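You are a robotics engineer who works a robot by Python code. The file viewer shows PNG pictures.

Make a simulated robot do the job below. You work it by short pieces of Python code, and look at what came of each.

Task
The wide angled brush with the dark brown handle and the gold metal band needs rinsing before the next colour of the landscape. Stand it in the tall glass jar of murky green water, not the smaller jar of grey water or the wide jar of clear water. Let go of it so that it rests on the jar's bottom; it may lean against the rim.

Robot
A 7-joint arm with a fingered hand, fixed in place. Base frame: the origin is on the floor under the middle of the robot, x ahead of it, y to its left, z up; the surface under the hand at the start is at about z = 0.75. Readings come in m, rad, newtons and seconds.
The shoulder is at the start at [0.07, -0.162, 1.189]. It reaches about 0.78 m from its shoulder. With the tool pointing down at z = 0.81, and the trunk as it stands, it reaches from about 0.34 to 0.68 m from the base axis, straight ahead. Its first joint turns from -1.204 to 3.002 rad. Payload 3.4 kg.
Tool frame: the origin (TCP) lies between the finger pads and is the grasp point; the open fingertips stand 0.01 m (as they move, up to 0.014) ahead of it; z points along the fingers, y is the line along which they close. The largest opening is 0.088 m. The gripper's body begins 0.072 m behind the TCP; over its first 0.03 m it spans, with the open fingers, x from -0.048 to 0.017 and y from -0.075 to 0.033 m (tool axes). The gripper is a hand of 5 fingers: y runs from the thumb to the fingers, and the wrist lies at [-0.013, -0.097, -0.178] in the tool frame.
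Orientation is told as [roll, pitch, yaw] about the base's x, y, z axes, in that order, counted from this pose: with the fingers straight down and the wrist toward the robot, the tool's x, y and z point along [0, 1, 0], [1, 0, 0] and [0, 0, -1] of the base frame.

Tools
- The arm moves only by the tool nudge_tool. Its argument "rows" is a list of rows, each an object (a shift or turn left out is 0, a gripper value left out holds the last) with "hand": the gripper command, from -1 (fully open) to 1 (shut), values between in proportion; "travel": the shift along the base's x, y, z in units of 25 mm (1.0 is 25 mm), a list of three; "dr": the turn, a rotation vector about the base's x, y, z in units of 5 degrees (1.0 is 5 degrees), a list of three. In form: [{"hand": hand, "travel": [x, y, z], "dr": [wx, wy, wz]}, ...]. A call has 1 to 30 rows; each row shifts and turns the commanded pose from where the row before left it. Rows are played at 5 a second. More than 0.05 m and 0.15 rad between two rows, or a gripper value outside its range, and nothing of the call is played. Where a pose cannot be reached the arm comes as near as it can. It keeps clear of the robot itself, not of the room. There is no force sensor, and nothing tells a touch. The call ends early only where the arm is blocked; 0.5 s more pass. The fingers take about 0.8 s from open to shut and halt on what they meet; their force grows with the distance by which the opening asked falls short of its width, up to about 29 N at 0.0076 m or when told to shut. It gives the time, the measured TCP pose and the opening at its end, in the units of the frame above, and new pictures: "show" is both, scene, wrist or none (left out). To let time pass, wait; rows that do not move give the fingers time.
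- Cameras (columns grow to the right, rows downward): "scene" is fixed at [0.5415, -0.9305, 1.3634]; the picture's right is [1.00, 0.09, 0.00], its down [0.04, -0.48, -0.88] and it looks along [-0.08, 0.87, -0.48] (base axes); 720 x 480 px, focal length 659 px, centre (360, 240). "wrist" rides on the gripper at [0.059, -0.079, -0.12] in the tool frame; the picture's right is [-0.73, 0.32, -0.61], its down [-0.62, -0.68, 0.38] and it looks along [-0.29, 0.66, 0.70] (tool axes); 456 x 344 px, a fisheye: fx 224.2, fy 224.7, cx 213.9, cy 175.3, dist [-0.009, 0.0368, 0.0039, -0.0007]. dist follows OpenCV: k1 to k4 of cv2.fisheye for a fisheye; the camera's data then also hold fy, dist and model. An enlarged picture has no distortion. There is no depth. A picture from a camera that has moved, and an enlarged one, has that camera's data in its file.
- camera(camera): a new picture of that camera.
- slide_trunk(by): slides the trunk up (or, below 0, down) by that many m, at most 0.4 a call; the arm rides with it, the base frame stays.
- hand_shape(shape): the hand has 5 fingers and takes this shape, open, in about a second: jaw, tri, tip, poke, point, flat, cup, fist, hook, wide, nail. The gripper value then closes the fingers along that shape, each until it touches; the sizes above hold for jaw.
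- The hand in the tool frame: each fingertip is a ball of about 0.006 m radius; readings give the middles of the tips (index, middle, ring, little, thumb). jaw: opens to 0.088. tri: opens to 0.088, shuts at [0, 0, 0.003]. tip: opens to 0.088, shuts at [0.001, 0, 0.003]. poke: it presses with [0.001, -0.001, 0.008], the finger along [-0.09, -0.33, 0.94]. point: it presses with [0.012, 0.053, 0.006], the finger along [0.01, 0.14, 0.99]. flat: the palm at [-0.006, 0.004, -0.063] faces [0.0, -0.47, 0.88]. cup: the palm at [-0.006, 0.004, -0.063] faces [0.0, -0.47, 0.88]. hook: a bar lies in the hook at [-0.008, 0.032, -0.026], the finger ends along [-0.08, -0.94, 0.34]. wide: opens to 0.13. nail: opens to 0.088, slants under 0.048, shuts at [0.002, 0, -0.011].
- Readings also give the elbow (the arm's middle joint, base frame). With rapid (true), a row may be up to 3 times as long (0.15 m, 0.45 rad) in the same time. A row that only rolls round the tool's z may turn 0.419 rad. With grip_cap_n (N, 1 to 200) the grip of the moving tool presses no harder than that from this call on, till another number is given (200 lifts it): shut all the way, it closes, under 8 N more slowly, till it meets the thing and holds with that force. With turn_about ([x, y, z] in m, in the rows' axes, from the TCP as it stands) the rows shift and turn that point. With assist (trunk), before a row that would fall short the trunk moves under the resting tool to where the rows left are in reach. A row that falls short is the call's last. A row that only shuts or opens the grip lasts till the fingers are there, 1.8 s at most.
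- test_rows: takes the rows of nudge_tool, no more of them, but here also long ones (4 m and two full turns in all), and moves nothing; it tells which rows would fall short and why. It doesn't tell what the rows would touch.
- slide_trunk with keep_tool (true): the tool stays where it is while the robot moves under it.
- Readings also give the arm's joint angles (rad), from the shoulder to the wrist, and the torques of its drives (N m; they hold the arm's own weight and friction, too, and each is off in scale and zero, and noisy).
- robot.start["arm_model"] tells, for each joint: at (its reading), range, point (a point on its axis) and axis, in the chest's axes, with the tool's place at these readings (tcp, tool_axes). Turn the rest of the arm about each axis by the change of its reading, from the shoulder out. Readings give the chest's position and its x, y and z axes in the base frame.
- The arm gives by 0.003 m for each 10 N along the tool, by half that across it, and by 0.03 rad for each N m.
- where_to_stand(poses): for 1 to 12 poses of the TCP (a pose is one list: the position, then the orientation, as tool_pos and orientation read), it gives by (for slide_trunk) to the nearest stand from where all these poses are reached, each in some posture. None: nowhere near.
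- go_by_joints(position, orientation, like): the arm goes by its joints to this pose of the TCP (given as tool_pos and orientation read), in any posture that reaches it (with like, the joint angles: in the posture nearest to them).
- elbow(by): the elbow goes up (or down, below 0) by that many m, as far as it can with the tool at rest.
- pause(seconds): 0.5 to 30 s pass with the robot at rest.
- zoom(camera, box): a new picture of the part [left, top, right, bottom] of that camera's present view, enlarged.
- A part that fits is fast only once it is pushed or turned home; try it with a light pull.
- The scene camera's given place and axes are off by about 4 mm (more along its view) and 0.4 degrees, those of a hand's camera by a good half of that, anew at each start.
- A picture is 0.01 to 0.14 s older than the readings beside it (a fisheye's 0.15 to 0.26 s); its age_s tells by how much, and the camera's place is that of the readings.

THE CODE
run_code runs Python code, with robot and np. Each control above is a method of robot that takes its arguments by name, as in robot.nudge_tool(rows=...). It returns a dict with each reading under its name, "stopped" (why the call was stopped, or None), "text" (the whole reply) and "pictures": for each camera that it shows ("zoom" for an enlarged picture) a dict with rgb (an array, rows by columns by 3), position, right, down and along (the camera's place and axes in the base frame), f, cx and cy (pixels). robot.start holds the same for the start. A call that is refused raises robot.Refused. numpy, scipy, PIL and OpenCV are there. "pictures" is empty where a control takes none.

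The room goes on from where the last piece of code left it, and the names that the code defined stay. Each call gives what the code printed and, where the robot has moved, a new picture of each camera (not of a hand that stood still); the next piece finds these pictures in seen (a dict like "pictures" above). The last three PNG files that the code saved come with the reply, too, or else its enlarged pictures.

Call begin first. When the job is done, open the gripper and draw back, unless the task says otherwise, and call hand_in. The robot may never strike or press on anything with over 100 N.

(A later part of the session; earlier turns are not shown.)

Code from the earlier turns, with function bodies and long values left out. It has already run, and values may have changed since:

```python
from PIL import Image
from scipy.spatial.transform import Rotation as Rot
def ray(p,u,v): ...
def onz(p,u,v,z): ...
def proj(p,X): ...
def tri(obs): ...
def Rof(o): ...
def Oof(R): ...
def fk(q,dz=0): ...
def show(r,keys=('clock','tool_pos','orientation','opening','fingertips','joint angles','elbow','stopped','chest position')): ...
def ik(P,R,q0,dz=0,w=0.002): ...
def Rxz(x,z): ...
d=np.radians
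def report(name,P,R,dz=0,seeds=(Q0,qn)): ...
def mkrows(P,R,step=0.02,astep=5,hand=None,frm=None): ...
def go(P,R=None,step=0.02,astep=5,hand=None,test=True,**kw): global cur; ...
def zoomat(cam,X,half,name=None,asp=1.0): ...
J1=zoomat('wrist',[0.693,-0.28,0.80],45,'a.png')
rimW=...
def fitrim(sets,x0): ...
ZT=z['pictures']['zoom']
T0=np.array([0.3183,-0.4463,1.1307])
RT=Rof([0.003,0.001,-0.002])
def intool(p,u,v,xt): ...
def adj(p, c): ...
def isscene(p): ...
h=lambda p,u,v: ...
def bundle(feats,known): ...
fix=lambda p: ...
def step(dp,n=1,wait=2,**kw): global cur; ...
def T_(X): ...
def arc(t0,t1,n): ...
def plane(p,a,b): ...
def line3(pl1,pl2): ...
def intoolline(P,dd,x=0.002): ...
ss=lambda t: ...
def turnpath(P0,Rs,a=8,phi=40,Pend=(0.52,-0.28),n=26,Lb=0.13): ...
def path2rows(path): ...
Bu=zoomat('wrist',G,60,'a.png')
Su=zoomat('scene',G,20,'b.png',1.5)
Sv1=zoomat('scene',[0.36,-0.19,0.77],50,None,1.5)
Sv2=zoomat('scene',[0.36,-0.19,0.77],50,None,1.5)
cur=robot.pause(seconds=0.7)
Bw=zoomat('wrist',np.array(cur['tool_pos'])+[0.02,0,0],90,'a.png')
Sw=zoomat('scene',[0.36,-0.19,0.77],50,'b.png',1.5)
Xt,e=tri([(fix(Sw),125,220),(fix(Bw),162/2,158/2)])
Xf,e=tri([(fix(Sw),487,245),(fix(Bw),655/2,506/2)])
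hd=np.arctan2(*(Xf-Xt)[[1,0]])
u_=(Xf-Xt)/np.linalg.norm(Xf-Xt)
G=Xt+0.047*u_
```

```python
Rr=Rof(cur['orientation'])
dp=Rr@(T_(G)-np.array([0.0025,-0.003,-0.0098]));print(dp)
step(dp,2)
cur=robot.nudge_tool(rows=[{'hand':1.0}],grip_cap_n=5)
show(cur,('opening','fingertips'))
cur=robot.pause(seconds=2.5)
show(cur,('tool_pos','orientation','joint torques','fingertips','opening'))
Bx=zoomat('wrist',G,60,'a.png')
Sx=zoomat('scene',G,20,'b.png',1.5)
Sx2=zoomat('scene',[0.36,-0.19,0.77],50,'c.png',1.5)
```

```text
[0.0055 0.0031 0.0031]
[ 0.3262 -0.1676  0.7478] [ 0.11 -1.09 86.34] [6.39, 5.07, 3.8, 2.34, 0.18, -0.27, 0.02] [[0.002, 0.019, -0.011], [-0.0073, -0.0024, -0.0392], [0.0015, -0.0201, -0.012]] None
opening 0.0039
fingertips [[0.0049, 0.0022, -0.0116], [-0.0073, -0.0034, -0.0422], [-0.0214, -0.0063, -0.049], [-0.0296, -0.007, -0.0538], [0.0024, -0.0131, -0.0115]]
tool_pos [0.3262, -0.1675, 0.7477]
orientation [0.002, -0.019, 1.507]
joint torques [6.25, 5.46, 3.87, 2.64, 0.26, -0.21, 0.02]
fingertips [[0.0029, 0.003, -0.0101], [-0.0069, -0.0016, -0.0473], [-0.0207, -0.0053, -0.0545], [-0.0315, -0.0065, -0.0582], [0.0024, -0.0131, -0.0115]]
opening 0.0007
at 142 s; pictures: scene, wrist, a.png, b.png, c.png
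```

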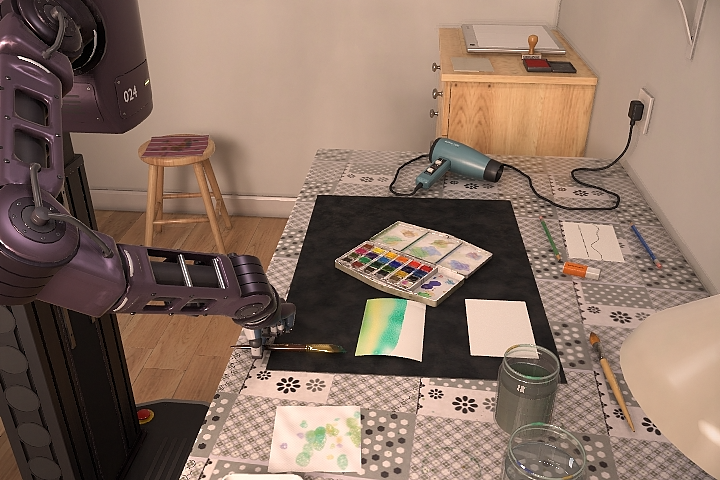

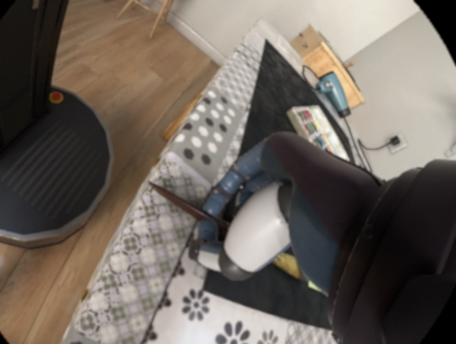

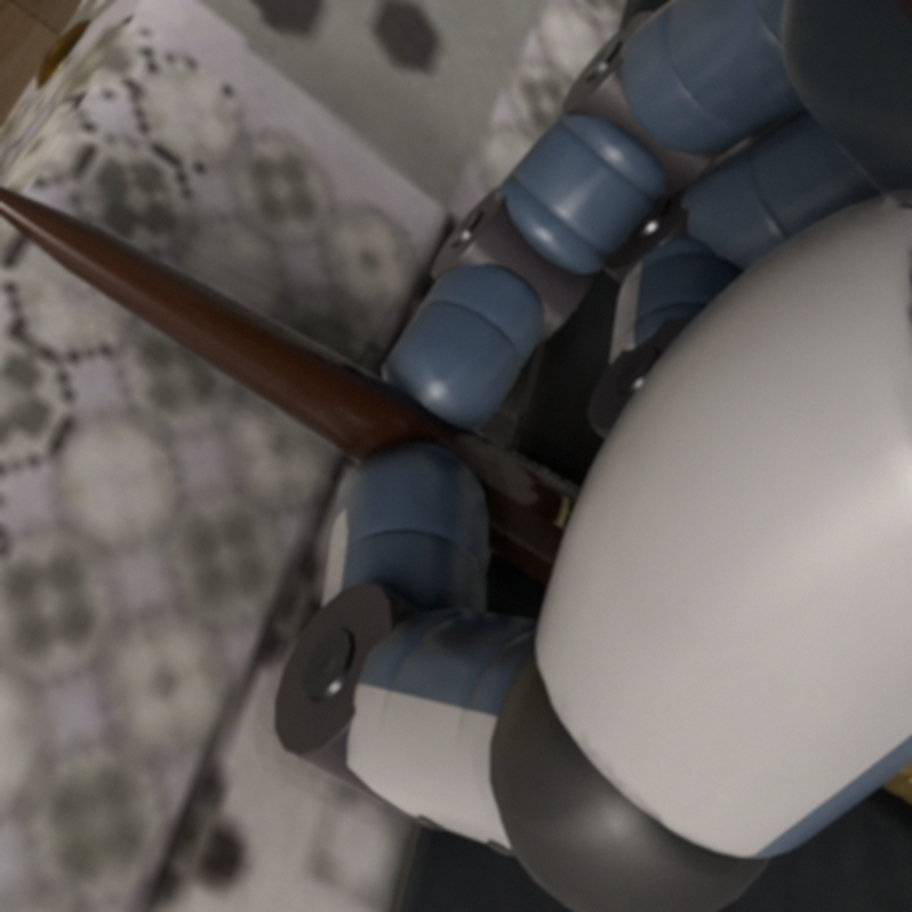

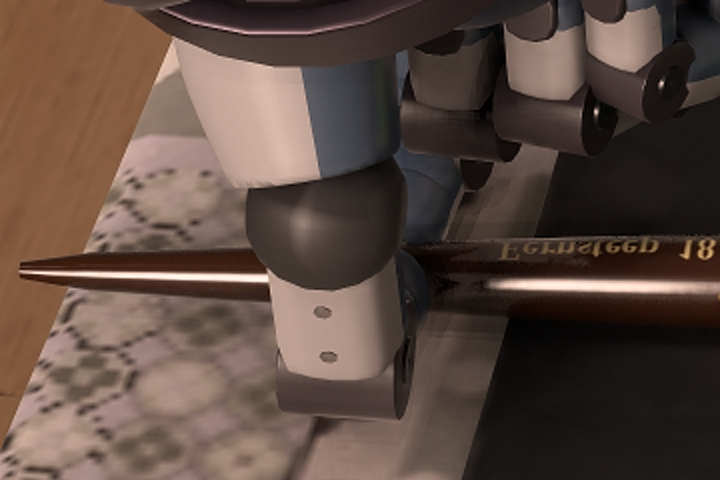

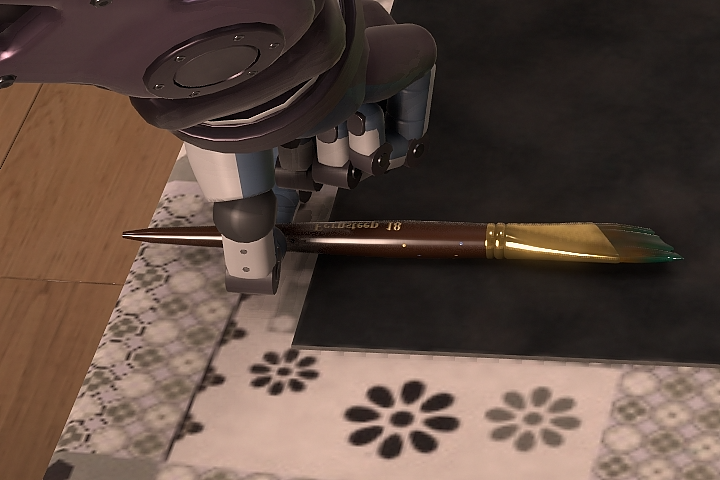

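```python
By0=zoomat('wrist',np.array(cur['tool_pos'])+[0.02,0,0],90,'a.png')
step([0,0,0.024],3,wait=0);print(cur['opening'])
Sy1=zoomat('scene',[0.36,-0.19,0.77],50,None,1.5)
cur=robot.pause(seconds=1.5);show(cur,('opening','fingertips'))
Sy2=zoomat('scene',[0.36,-0.19,0.77],50,None,1.5)
By=zoomat('wrist',np.array(cur['tool_pos'])+[0.02,0,0],90,'b.png')
Image.fromarray(np.vstack([Sy1['rgb'][70:350],Sy2['rgb'][70:350]])).save('c.png')
```

```text
[ 0.3267 -0.1669  0.7723] [ 0.11 -1.09 86.34] [6.4, 4.85, 4.09, 2.99, 0.22, -0.15, 0.05] [[0.0029, 0.003, -0.0101], [-0.0069, -0.0016, -0.0473], [0.0024, -0.0131, -0.0115]] None
0.0007
opening 0.0007
fingertips [[0.0029, 0.003, -0.0101], [-0.0069, -0.0016, -0.0473], [-0.0207, -0.0053, -0.0545], [-0.0315, -0.0065, -0.0582], [0.0024, -0.0131, -0.0115]]
at 144 s; pictures: scene, wrist, a.png, b.png, c.png
```

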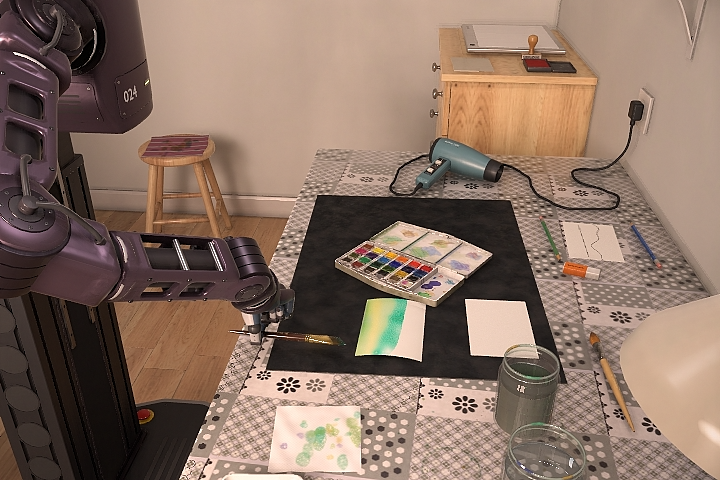

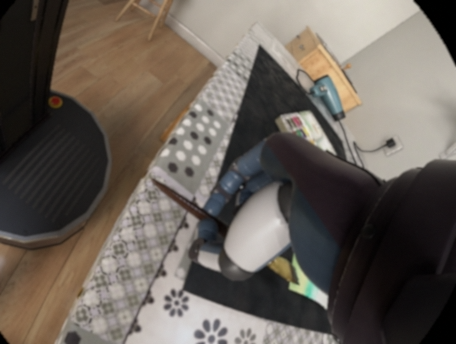

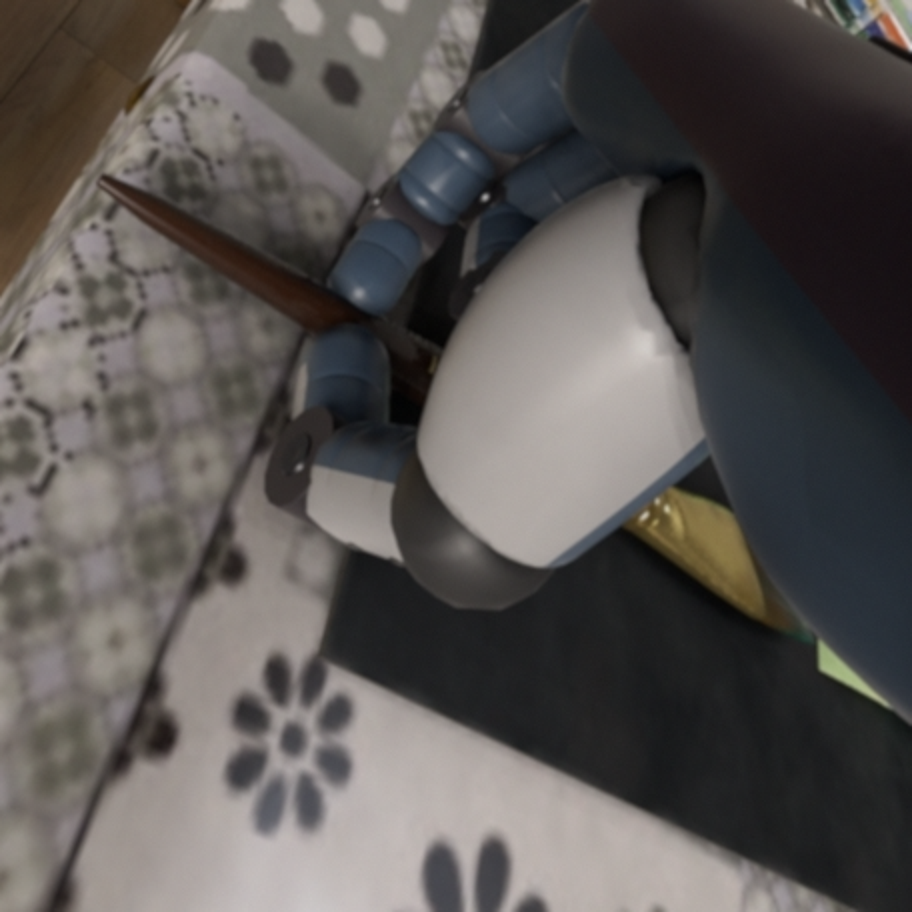

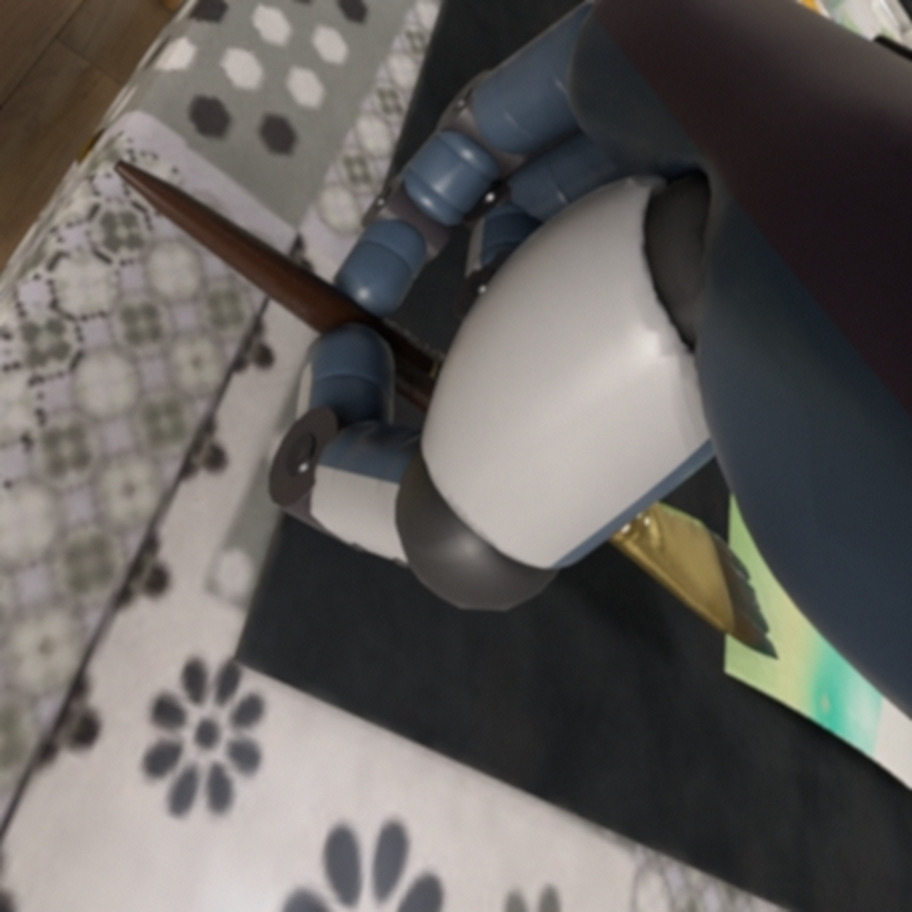

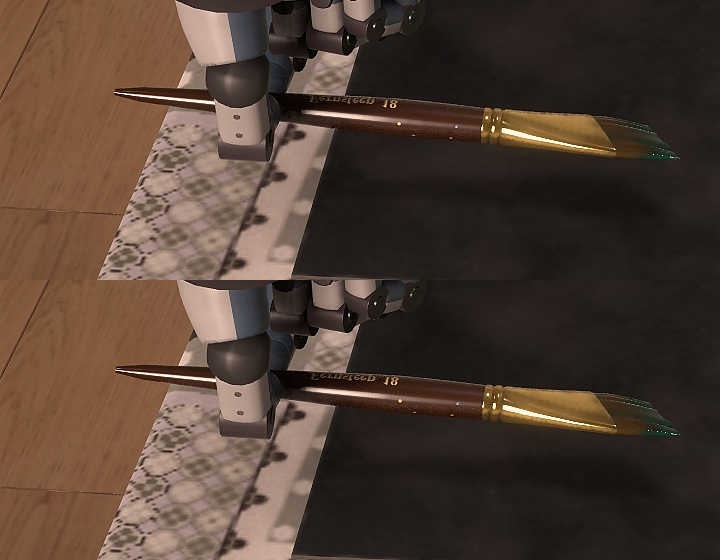

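```python
Xt,e=tri([(fix(Sy2),116,369-280+70),(fix(By),118/2,166/2)]);print('tail',Xt,e,T_(Xt));tailT=T_(Xt)
Xp,e=tri([(fix(Sy2),680,435-280+70),(fix(By),777/2,657/2)]);print('tip',Xp,e,T_(Xp));tipT=T_(Xp)
Xf,e=tri([(fix(Sy2),483,403-280+70),(fix(By),622/2,525/2)]);print('ferr',Xf,e,T_(Xf))
bT=T_(Xf)-tailT;bT/=np.linalg.norm(bT);print(bT,np.degrees(np.arcsin(bT[2])))
PIN=np.array([0.0025,-0.004,-0.008])
P0=np.array(cur['tool_pos']);Rs=Rof(cur['orientation'])
path=turnpath(P0,Rs,a=6,phi=40,Pend=(0.52,-0.28),n=28,Lb=0.115)
for P,R in path[::4]: print(P,P+R@tipT)
rows=path2rows(path)+[{'travel':[0,0,0]}]*2
t=robot.test_rows(rows=rows)['text'];print(t)
if t.startswith('every row'):
    cur=robot.nudge_tool(rows=rows);show(cur)
    Ba1=zoomat('wrist',np.array(cur['tool_pos'])+[0.0,0,-0.02],95,'a.png')
    Sa1=zoomat('scene',np.array(cur['tool_pos'])+[0.0,0,-0.04],70,'b.png',1.5)
```

```text
tail [ 0.2775 -0.1718  0.7845] [0.0006559235344301414, 0.0006559235344300045] [ 0.0489 -0.0079 -0.0123]
tip [ 0.449  -0.1729  0.7718] [0.00038165584794663826, 0.0003816558479468173] [-0.1224  0.0017  0.0003]
ferr [ 0.3896 -0.1722  0.7796] [0.0006707256331431453, 0.0006707256331433192] [-0.063  -0.0012 -0.0074]
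[-0.9973  0.0598  0.0434] 2.4897060236398083
[ 0.3268 -0.1668  0.7723] [ 0.449  -0.1729  0.7718]
[ 0.3371 -0.1732  0.818 ] [ 0.4527 -0.2067  0.7958]
[ 0.3645 -0.1884  0.8535] [ 0.4547 -0.2523  0.801 ]
[ 0.403  -0.2086  0.8808] [ 0.4511 -0.2846  0.7978]
[ 0.4464 -0.231   0.9009] [ 0.4565 -0.2916  0.7951]
[ 0.4871 -0.2528  0.9112] [ 0.4814 -0.2849  0.7932]
[ 0.517  -0.2702  0.914 ] [ 0.5129 -0.2824  0.7923]
[ 0.5285 -0.2782  0.914 ] [ 0.5217 -0.2891  0.7923]
every row is in reach
fingertips at the last pose, as now bent (base frame): [[0.522, -0.287, 0.919], [0.49, -0.308, 0.912], [0.482, -0.311, 0.898], [0.478, -0.313, 0.889], [0.51, -0.276, 0.917]]
clock 150.4
tool_pos [0.5297, -0.2772, 0.9136]
orientation [1.471, -0.017, -0.87]
opening 0.0002
fingertips [[0.0042, 0.0017, -0.0109], [-0.0069, -0.0016, -0.0473], [-0.0208, -0.0034, -0.0542], [-0.0315, -0.0065, -0.0582], [0.001, -0.0129, -0.011]]
joint angles [-0.119, 0.579, 0.002, 1.775, 0.138, -0.134, 1.93]
elbow [0.0639, -0.332, 0.9288]
stopped None
chest position [0.0003, -0.0025, 1.1888]
at 150 s; pictures: scene, wrist, a.png, b.png
```

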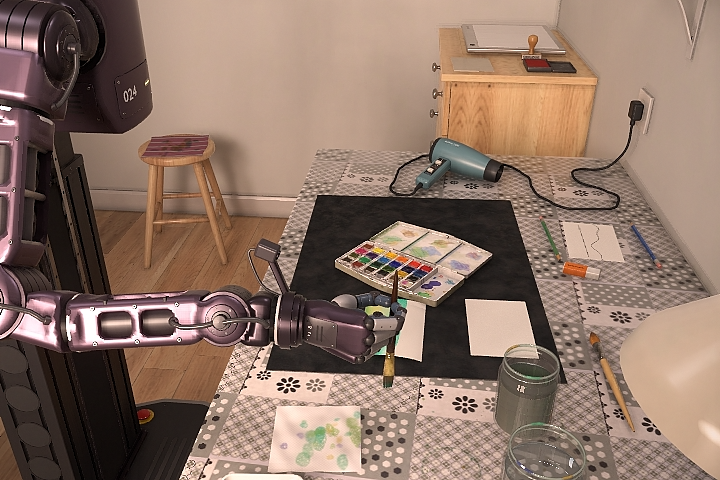

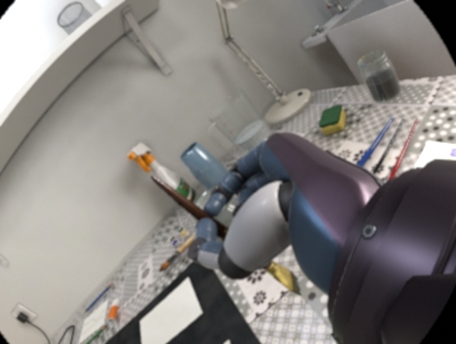

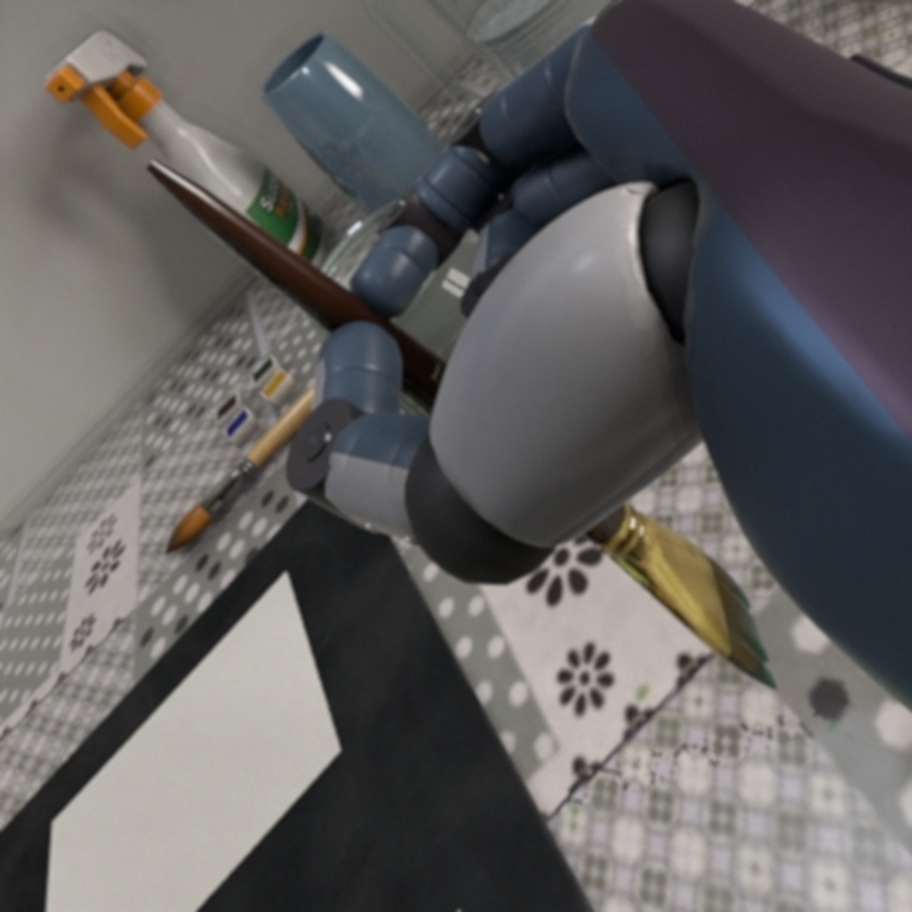

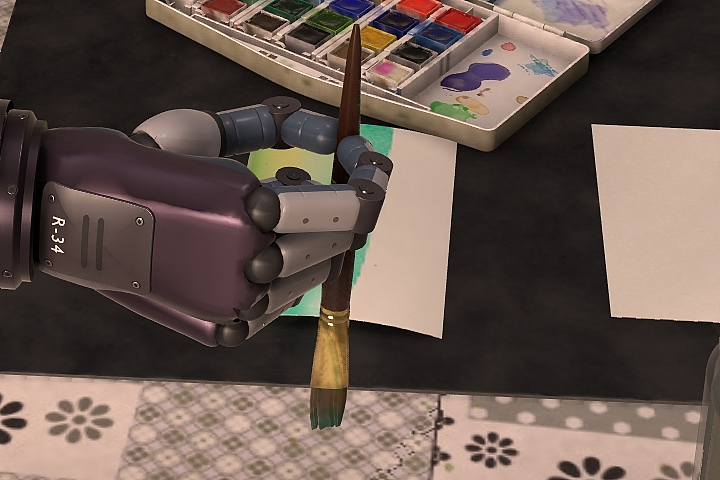

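```python
Xt,e=tri([(fix(Sa1),357,24),(fix(Ba1),151/2,164/2)]);print('tail',Xt,e,T_(Xt));tailT=T_(Xt)
Xp,e=tri([(fix(Sa1),314,429),(fix(Ba1),776/2,688/2)]);print('tip',Xp,e,T_(Xp));tipT=T_(Xp)
Xf,e=tri([(fix(Sa1),335,311),(fix(Ba1),613/2,522/2)]);print('ferr',Xf,e,T_(Xf))
bT=T_(Xf)-tailT;bT/=np.linalg.norm(bT);print(bT,np.degrees(np.arcsin(bT[2])),'world',Rof(cur['orientation'])@bT)
endT=tailT+bT*((tipT-tailT)@bT);print('axis end',endT,tipT-endT)
JC=np.array([0.6877,-0.2827,0.8482])
Rn=Rof(cur['orientation'])
for zt_ in (0.875,0.755):
    P=np.array([JC[0]-0.008,JC[1]-0.005,zt_])-Rn@endT
    q,e=ik(P,Rn,np.array(cur['joint angles']));print(P,q,e,fk(q)[2][[3,5]])
```

```text
tail [ 0.5211 -0.2752  0.9641] [0.00030521016684329763, 0.0003052101668432073] [ 0.0498 -0.0062 -0.0103]
tip [ 0.5103 -0.2815  0.7919] [0.0009864855986976672, 0.000986485598697563] [-0.1227 -0.0113 -0.0054]
ferr [ 0.517  -0.2837  0.8497] [0.001044918752640335, 0.0010449187526403606] [-0.0649 -0.0043 -0.0074]
[-0.9996  0.0164  0.025 ] 1.4329881450303512 world [-0.0356 -0.0737 -0.9966]
axis end [-0.1226 -0.0034 -0.006 ] [-0.0001 -0.0079  0.0006]
[ 0.6944 -0.277   0.9964] [ 0.5836  0.6217 -0.384   1.2862  0.3381 -0.21    1.8804] 5.336413358722535e-05 [[ 0.2338 -0.333   0.9885]
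 [ 0.4956 -0.3178  1.    ]]
[ 0.6944 -0.277   0.8764] [ 0.5963  0.4483 -0.3908  0.7882  0.0424  0.2197  2.0349] 0.00010504557349250954 [[ 0.2507 -0.2859  0.9693]
 [ 0.4956 -0.3177  0.8801]]
at 150 s; pictures: none, as the robot has not moved
```

```python
zh=Rn[:,2].copy();zh[2]=0;zh/=np.linalg.norm(zh);yh=np.array([zh[1],-zh[0],0])
bw=Rn@bT
tipF=np.array([JC[0],JC[1],0.755])-0.019*zh+0.004*yh
tipA=tipF+bw*(0.87-0.755)/bw[2]
PA=tipA-Rn@endT;print(tipF,tipA,PA)
P0=np.array(cur['tool_pos'])
def smooth(P0,P1,n): 
    pts=[P0+(P1-P0)*ss(i/n) for i in range(n+1)]
    return [{'travel':((pts[i+1]-pts[i])/0.025).tolist()} for i in range(n)]
P1=np.array([P0[0]+0.03,P0[1],PA[2]+0.005])
rows=smooth(P0,P1,8)+smooth(P1,PA,12)+[{'travel':[0,0,0]}]*2
t=robot.test_rows(rows=rows)['text'];print(t)
if t.startswith('every row'):
    cur=robot.nudge_tool(rows=rows);show(cur)
    Ba2=zoomat('wrist',tipA+[0,0,-0.01],50,'a.png')
    Sa2=zoomat('scene',tipA+[0,0,0.02],90,'b.png',1.5)
    Sa2b=zoomat('scene',tipA+[0,0,-0.01],40,'c.png',1.5)
```

```text
[ 0.6757 -0.298   0.755 ] [ 0.6798 -0.2895  0.87  ] [ 0.6946 -0.2788  0.9914]
every row is in reach
fingertips at the last pose, as now bent (base frame): [[0.686, -0.288, 0.997], [0.655, -0.31, 0.99], [0.648, -0.313, 0.977], [0.643, -0.315, 0.967], [0.676, -0.277, 0.995]]
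clock 155.3
tool_pos [0.6936, -0.2795, 0.992]
orientation [1.471, -0.017, -0.868]
opening 0.0006
fingertips [[0.0042, 0.0017, -0.0109], [-0.0069, -0.0016, -0.0473], [-0.0208, -0.0034, -0.0542], [-0.0315, -0.0065, -0.0582], [0.0004, -0.0131, -0.0124]]
joint angles [0.571, 0.616, -0.367, 1.286, 0.374, -0.202, 1.827]
elbow [0.2305, -0.331, 0.9837]
stopped None
chest position [0.002, -0.0018, 1.1883]
at 155 s; pictures: scene, wrist, a.png, b.png, c.png
```

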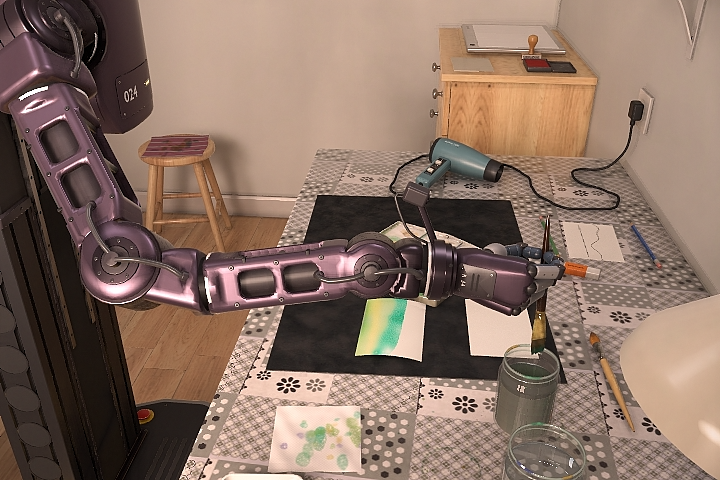

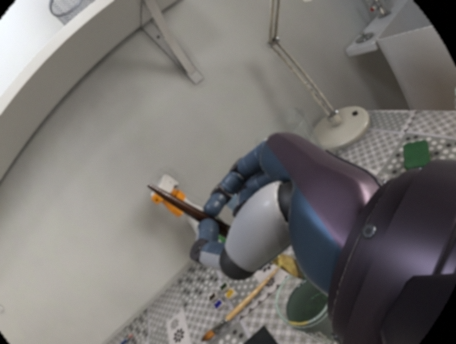

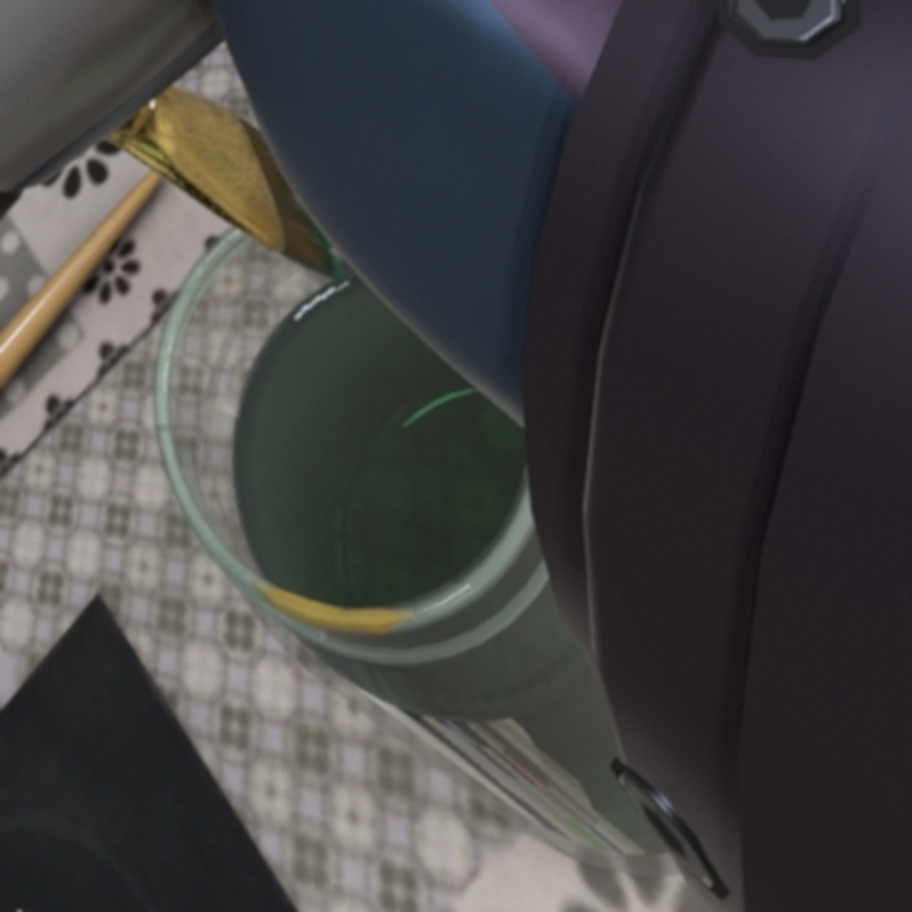

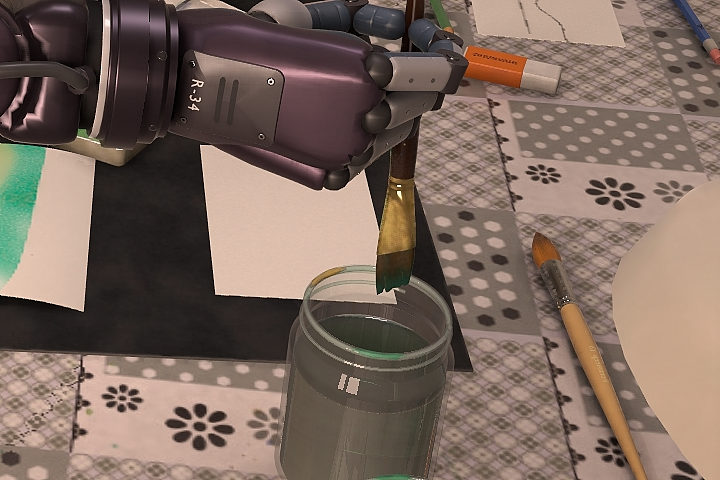

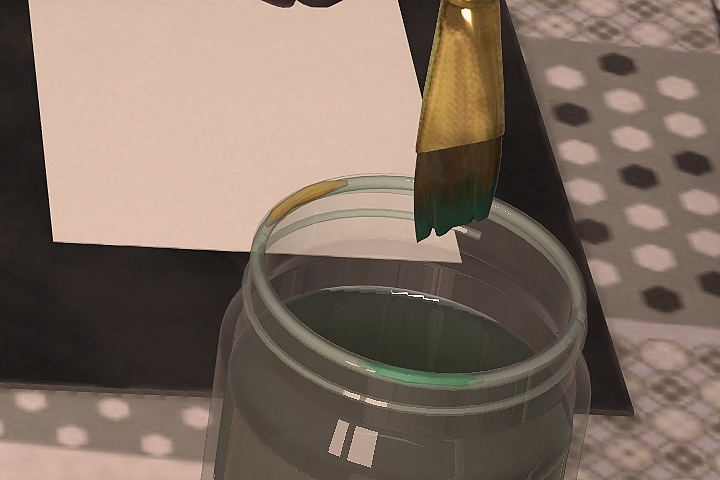

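```python
rimW2=np.array([(235,240),(190,290),(163,370),(170,460),(205,535),(265,592),(340,620),(410,616),(470,585),(515,530)])/2
rimS2=np.array([(380,182),(320,190),(272,220),(256,265),(280,320),(340,364),(420,380),(500,375),(560,345),(579,300),(555,245),(505,205)])
print(fitrim([(fix(Ba2),rimW2),(fix(Sa2b),rimS2),(fix(J1),rimW)],[0.69,-0.28,0.85,0.03]))
print(fitrim([(fix(Ba2),rimW2),(fix(Sa2b),rimS2)],[0.69,-0.28,0.85,0.03]))
Xc,e=tri([(fix(Sa2b),416,153),(fix(Ba2),281/2,251/2)]);print('ferrule corner',Xc,e,T_(Xc))
Xp,e=tri([(fix(Sa2b),417,243),(fix(Ba2),350/2,285/2)]);print('tip corner',Xp,e,T_(Xp))
Wn=seen['wrist'];Sn=seen['scene']
Bz=zoomat('wrist',np.array(cur['tool_pos'])+[0.0,0,-0.02],95,'a.png')
Sz=zoomat('scene',np.array(cur['tool_pos'])+[0.0,0,-0.04],80,'b.png',1.5)
```

```text
(array([ 0.6876, -0.2829,  0.8482,  0.0315]), np.float64(0.0022478562669467003))
(array([ 0.6872, -0.2837,  0.8487,  0.0317]), np.float64(0.0017178319939979425))
ferrule corner [ 0.681  -0.2938  0.8875] [4.912653519195742e-05, 4.9126535191939686e-05] [-0.1059  0.001  -0.0083]
tip corner [ 0.683  -0.2974  0.8683] [2.8539292009012418e-05, 2.8539292008937656e-05] [-0.1251  0.0047 -0.0072]
at 155 s; pictures: a.png, b.png
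```

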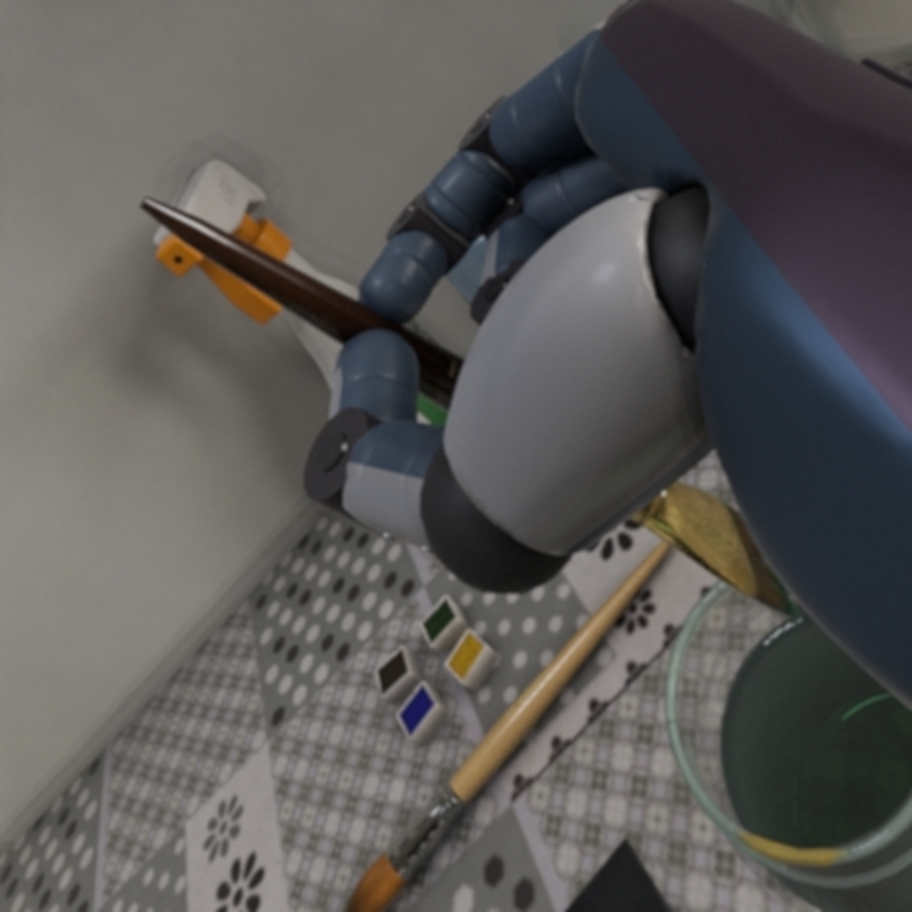

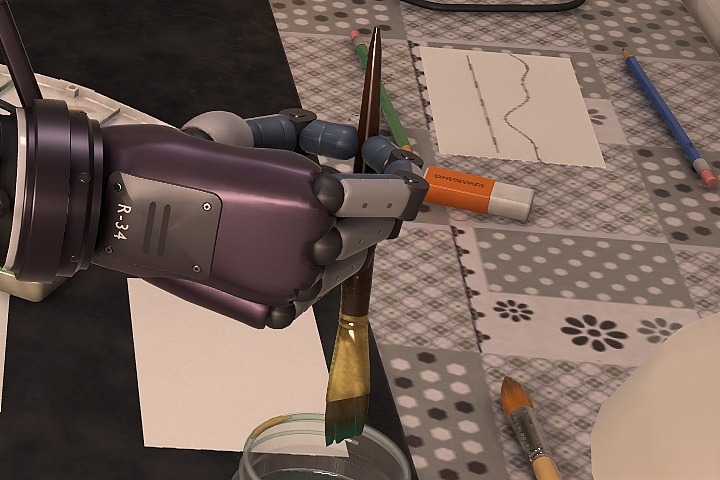

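```python
Xt,e=tri([(fix(Sz),377,28),(fix(Bz),144/2,203/2)]);print('tail',Xt,e,T_(Xt));tailT=T_(Xt)
Xf,e=tri([(fix(Sz),354,316),(fix(Bz),648/2,506/2)]);print('ferr',Xf,e,T_(Xf))
bT=T_(Xf)-tailT;bT/=np.linalg.norm(bT);endT=tailT+0.174*bT;print(bT,endT)
Rn=Rof(cur['orientation']);P0=np.array(cur['tool_pos'])
bw=Rn@bT;print('lean along zh,yh',bw@zh,bw@yh)
ang=np.arcsin(bw@yh)
R2=Rot.from_rotvec(zh*ang).as_matrix()@Rn;bw=R2@bT;print('new',bw@zh,bw@yh)
JC=np.array([0.6875,-0.2832,0.8485])
tipF=np.array([JC[0],JC[1],0.755])-0.018*zh+0.003*yh
tipA=tipF+bw*(0.862-0.755)/bw[2]
PA=tipA-R2@endT;print(tipA,PA)
rows=mkrows(PA,R2,0.002,1.3)+[{'travel':[0,0,0]}]*2
cur=robot.nudge_tool(rows=rows);show(cur)
Bz=zoomat('wrist',np.array(cur['tool_pos'])+[0.0,0,-0.03],100,'a.png')
Sz=zoomat('scene',np.array(cur['tool_pos'])+[0.0,0,-0.05],90,'b.png',1.5)
Sz2=zoomat('scene',tipA+[0,0,-0.01],40,'c.png',1.5)
```

```text
tail [ 0.6836 -0.2726  1.0394] [0.0006140151575177846, 0.000614015157517639] [ 0.047  -0.0109 -0.0079]
ferr [ 0.6856 -0.2915  0.925 ] [0.002281574960313212, 0.0022815749603132553] [-0.0681  0.0029 -0.0071]
[-0.9928  0.1192  0.0067] [-0.1257  0.0098 -0.0067]
lean along zh,yh -0.09171721282441504 0.13632970582388285
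new -0.09171721282441506 0.000580055643070942
[ 0.6832 -0.2907  0.862 ] [ 0.7011 -0.2823  0.9867]
clock 157.2
tool_pos [0.7009, -0.283, 0.9877]
orientation [1.474, 0.112, -0.867]
opening 0.0
fingertips [[0.0042, 0.0017, -0.0109], [-0.0069, -0.0016, -0.0473], [-0.0208, -0.0034, -0.0542], [-0.0315, -0.0065, -0.0582], [0.002, -0.0132, -0.0111]]
joint angles [0.632, 0.656, -0.461, 1.248, 0.468, -0.248, 1.918]
elbow [0.2422, -0.3387, 0.9963]
stopped None
chest position [0.002, -0.0019, 1.1879]
at 157 s; pictures: scene, wrist, a.png, b.png, c.png
```

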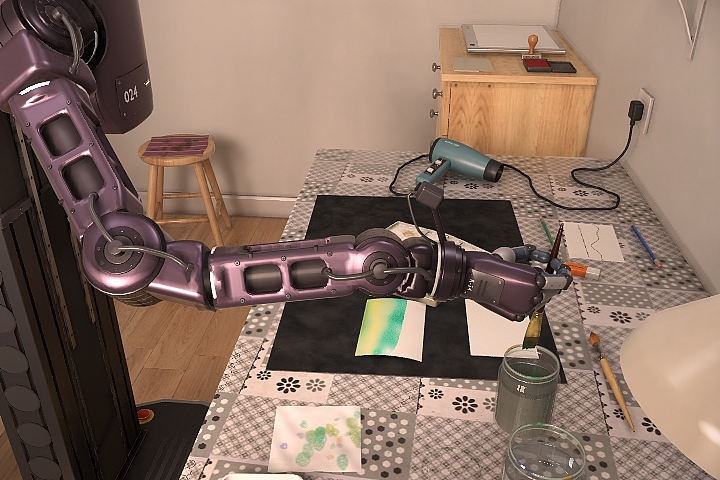

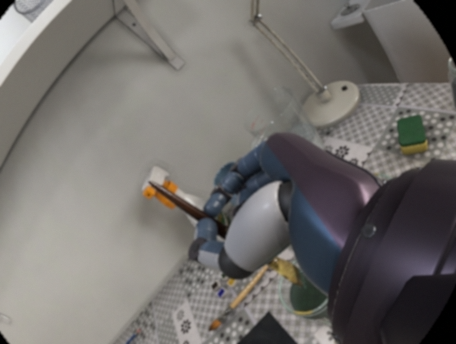

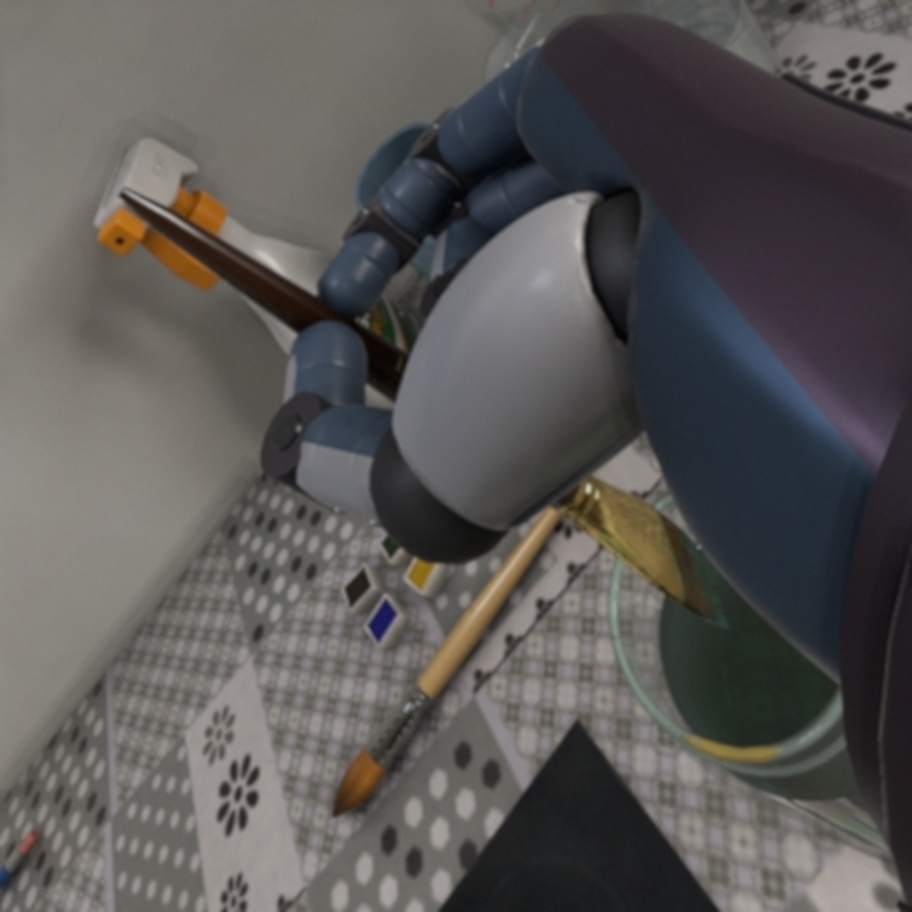

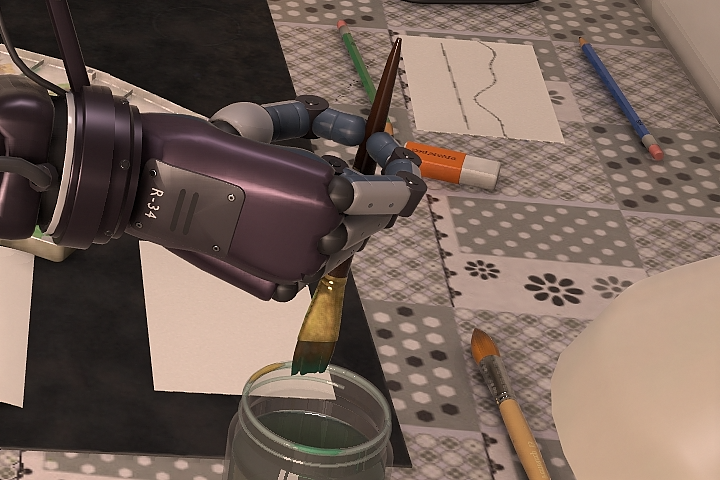

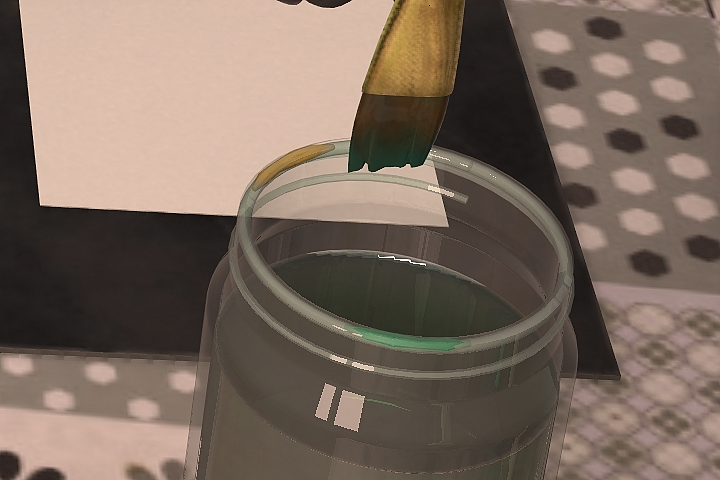

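```python
Xt,e=tri([(fix(Sz),399,39),(fix(Bz),122/2,194/2)]);print('tail',Xt,e,T_(Xt));tailT=T_(Xt)
Xp,e=tri([(fix(Sz2),349,172),(fix(Bz),729/2,629/2)]);print('tipcorner',Xp,e,T_(Xp));tipT=T_(Xp)
Xf,e=tri([(fix(Sz),336,277),(fix(Bz),575/2,495/2)]);print('ferr',Xf,e,T_(Xf))
Rn=Rof(cur['orientation']);P0=np.array(cur['tool_pos'])
endT=tipT+np.array([0,0.008,0]);bT=endT-tailT;bT/=np.linalg.norm(bT);bw=Rn@bT
E=P0+Rn@endT;print('end rel',(E-JC)@zh,(E-JC)@yh,E[2],'lean',bw@zh,bw@yh)
tipB=JC-0.012*zh+0.003*yh;tipB[2]=0.81
mid=JC-0.009*zh+0.002*yh;mid[2]=0.855
PM=mid-Rn@endT;PB=tipB-Rn@endT;print(P0,PM,PB)
rows=smooth(P0,PM,4)+smooth(PM,PB,8)+[{'travel':[0,0,0]}]*2
cur=robot.nudge_tool(rows=rows);show(cur,('tool_pos','orientation','opening','fingertips','joint torques'))
Bz=zoomat('wrist',np.array(cur['tool_pos'])+[0.0,0,-0.03],100,'a.png')
Sz=zoomat('scene',np.array(cur['tool_pos'])+[0.0,0,-0.05],90,'b.png',1.5)
```

```text
tail [ 0.6978 -0.2811  1.0348] [0.0008455520180970139, 0.0008455520180969998] [ 0.0461 -0.0087 -0.0056]
tipcorner [ 0.6745 -0.2811  0.8633] [0.000538786398696683, 0.000538786398696321] [-0.1269 -0.0045 -0.0067]
ferr [ 0.6859 -0.2846  0.9196] [0.0014922190334535107, 0.0014922190334536005] [-0.0695 -0.0008 -0.0058]
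end rel -0.008566127749169218 -0.001976918133090279 0.8623823549307348 lean -0.10265098026394245 -0.040593838448414986
[ 0.7009 -0.283   0.9877] [ 0.7031 -0.2863  0.9803] [ 0.7015 -0.289   0.9353]
tool_pos [0.7019, -0.29, 0.9336]
orientation [1.474, 0.112, -0.867]
opening 0.0
fingertips [[0.0042, 0.0017, -0.0109], [-0.0069, -0.0016, -0.0473], [-0.0208, -0.0034, -0.0542], [-0.0315, -0.0065, -0.0582], [0.002, -0.0132, -0.0111]]
joint torques [10.49, 5.73, 3.79, 3.95, -0.06, 0.71, 0.02]
at 160 s; pictures: scene, wrist, a.png, b.png
```

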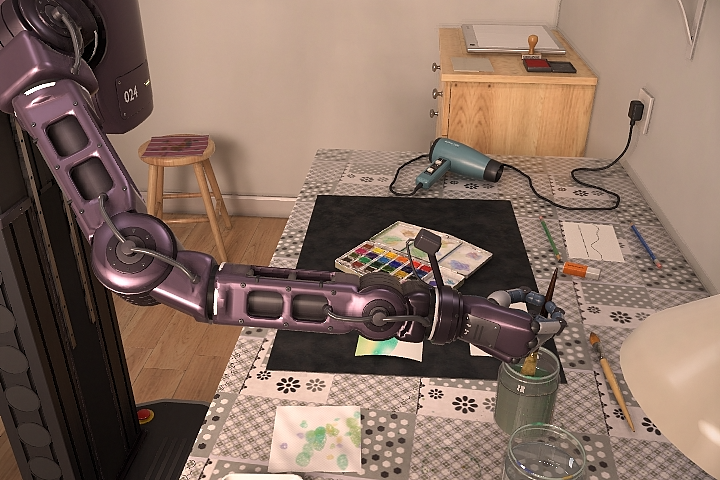

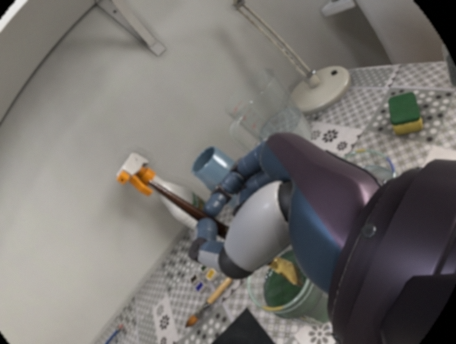

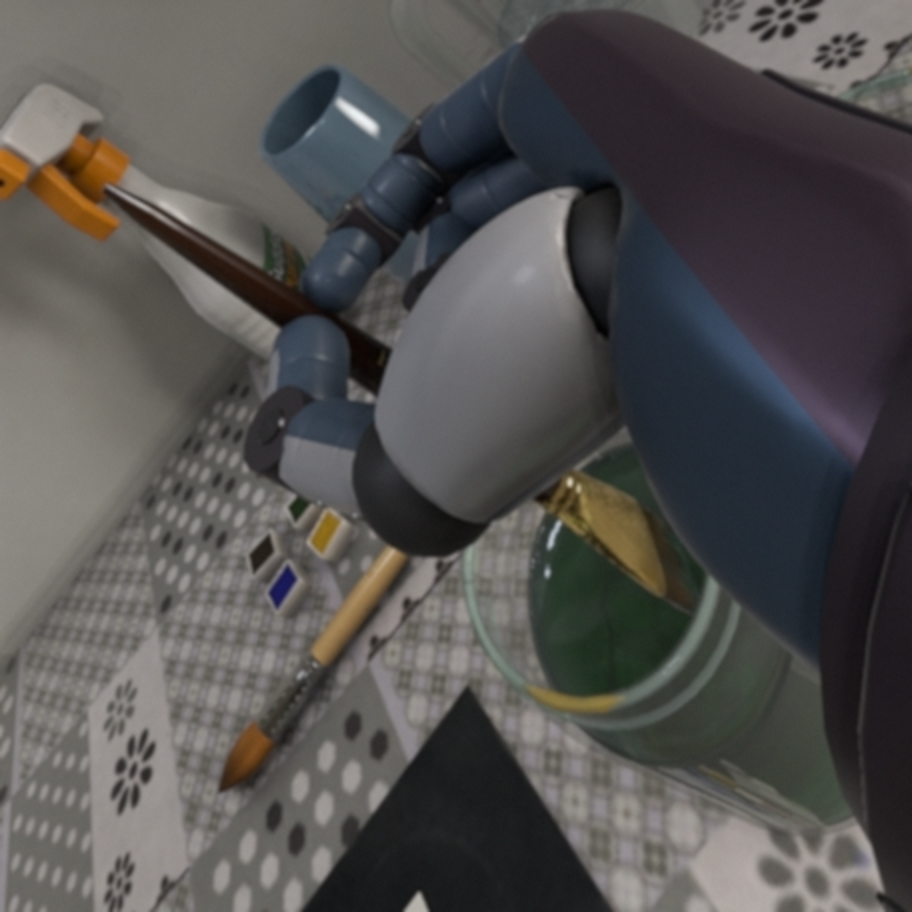

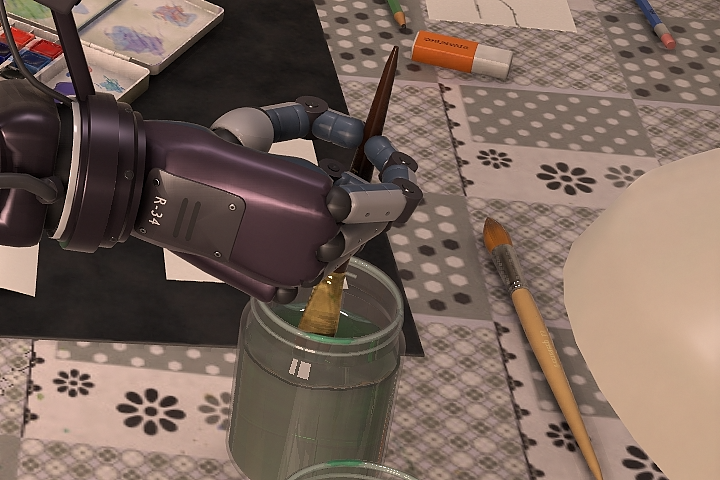

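```python
def camtool(p,P,R):
    p=fix(p);q=dict(p);q['position']=R.T@(p['position']-np.array(P))
    for k in('right','down','along'):q[k]=R.T@p[k]
    return q
cA=camtool(ZT,T0,RT);cB=camtool(Sx2,[0.3262,-0.1675,0.7477],Rof([0.002,-0.019,1.507]));cC=camtool(Sz,cur['tool_pos'],Rof(cur['orientation']))
print('little PIP screw',tri([(cA,325,290),(cB,415,153)]))
print('little DIP screw',tri([(cA,277,270),(cB,383,161)]))
print('little MCP',tri([(cA,328,178),(cC,284,292)]))
print('ring PIP',tri([(cA,370,300),(cB,385,170)]))
# hand spheres (tool frame centre, radius)
balls={'lPIP':([-0.037,0.017,-0.041],0.009),'lDIP':([-0.034,0.0,-0.046],0.008),'ltip':([-0.0315,-0.0065,-0.058],0.0065),'lMCP':([-0.038,0.02,-0.073],0.009),
'rPIP':([-0.022,0.023,-0.032],0.009),'rDIP':([-0.021,0.002,-0.036],0.008),'mPIP':([-0.008,0.026,-0.027],0.009),'iPIP':([0.003,0.032,-0.025],0.009),'thumbIP':([0.002,-0.033,-0.018],0.009),'thumbMCP':([0.0,-0.035,-0.045],0.012)}
def clear(P,R):
    out={}
    for k,(c,r) in balls.items():
        X=P+R@np.array(c);rad=np.linalg.norm((X-JC)[:2]);hh=X[2]-0.852
        dr=rad-0.036
        out[k]=round(float((np.hypot(dr,hh) if hh>0 and dr>0 else (max(dr,hh) if rad>0.028 else np.hypot(rad-0.028,max(hh,0))))-r),4)
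    return out
Rn=Rof(cur['orientation'])
for bz,ly in [(-0.018,0.003),(-0.021,0.004)]:
    tipF=JC+bz*zh+ly*yh;tipF[2]=0.752
    P=tipF-Rn@endT;print(P,clear(P,Rn))
R3=Rot.from_rotvec(zh*d(-4)).as_matrix()@Rot.from_rotvec(yh*d(0)).as_matrix()@Rn
P=tipF-R3@endT;print(P,clear(P,R3),(R3@bT)@zh,(R3@bT)@yh)
```

```text
little PIP screw (array([-0.0389,  0.0102, -0.0385]), [0.002526862628500575, 0.0025268626285005562])
little DIP screw (array([-0.0338, -0.0041, -0.0437]), [0.0006453382836030662, 0.0006453382836030156])
little MCP (array([-0.0364,  0.0179, -0.0728]), [0.0007030434287988491, 0.0007030434287988398])
ring PIP (array([-0.0265,  0.0159, -0.0284]), [0.004575693032889761, 0.004575693032889779])
[ 0.6969 -0.2929  0.8773] {'lPIP': 0.006, 'lDIP': 0.0052, 'ltip': 0.0175, 'lMCP': 0.0361, 'rPIP': 0.0033, 'rDIP': 0.0005, 'mPIP': 0.0113, 'iPIP': 0.0223, 'thumbIP': 0.0238, 'thumbMCP': 0.0238}
[ 0.6952 -0.2956  0.8773] {'lPIP': 0.0091, 'lDIP': 0.0084, 'ltip': 0.0206, 'lMCP': 0.0393, 'rPIP': 0.006, 'rDIP': 0.0022, 'mPIP': 0.0128, 'iPIP': 0.0235, 'thumbIP': 0.0237, 'thumbMCP': 0.0247}
[ 0.6896 -0.2889  0.8777] {'lPIP': 0.0061, 'lDIP': 0.0073, 'ltip': 0.0204, 'lMCP': 0.0371, 'rPIP': 0.0023, 'rDIP': 0.0014, 'mPIP': 0.0116, 'iPIP': 0.0225, 'thumbIP': 0.0219, 'thumbMCP': 0.0249} -0.10265098026394245 0.028835223022574057
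at 160 s; pictures: none, as the robot has not moved
```

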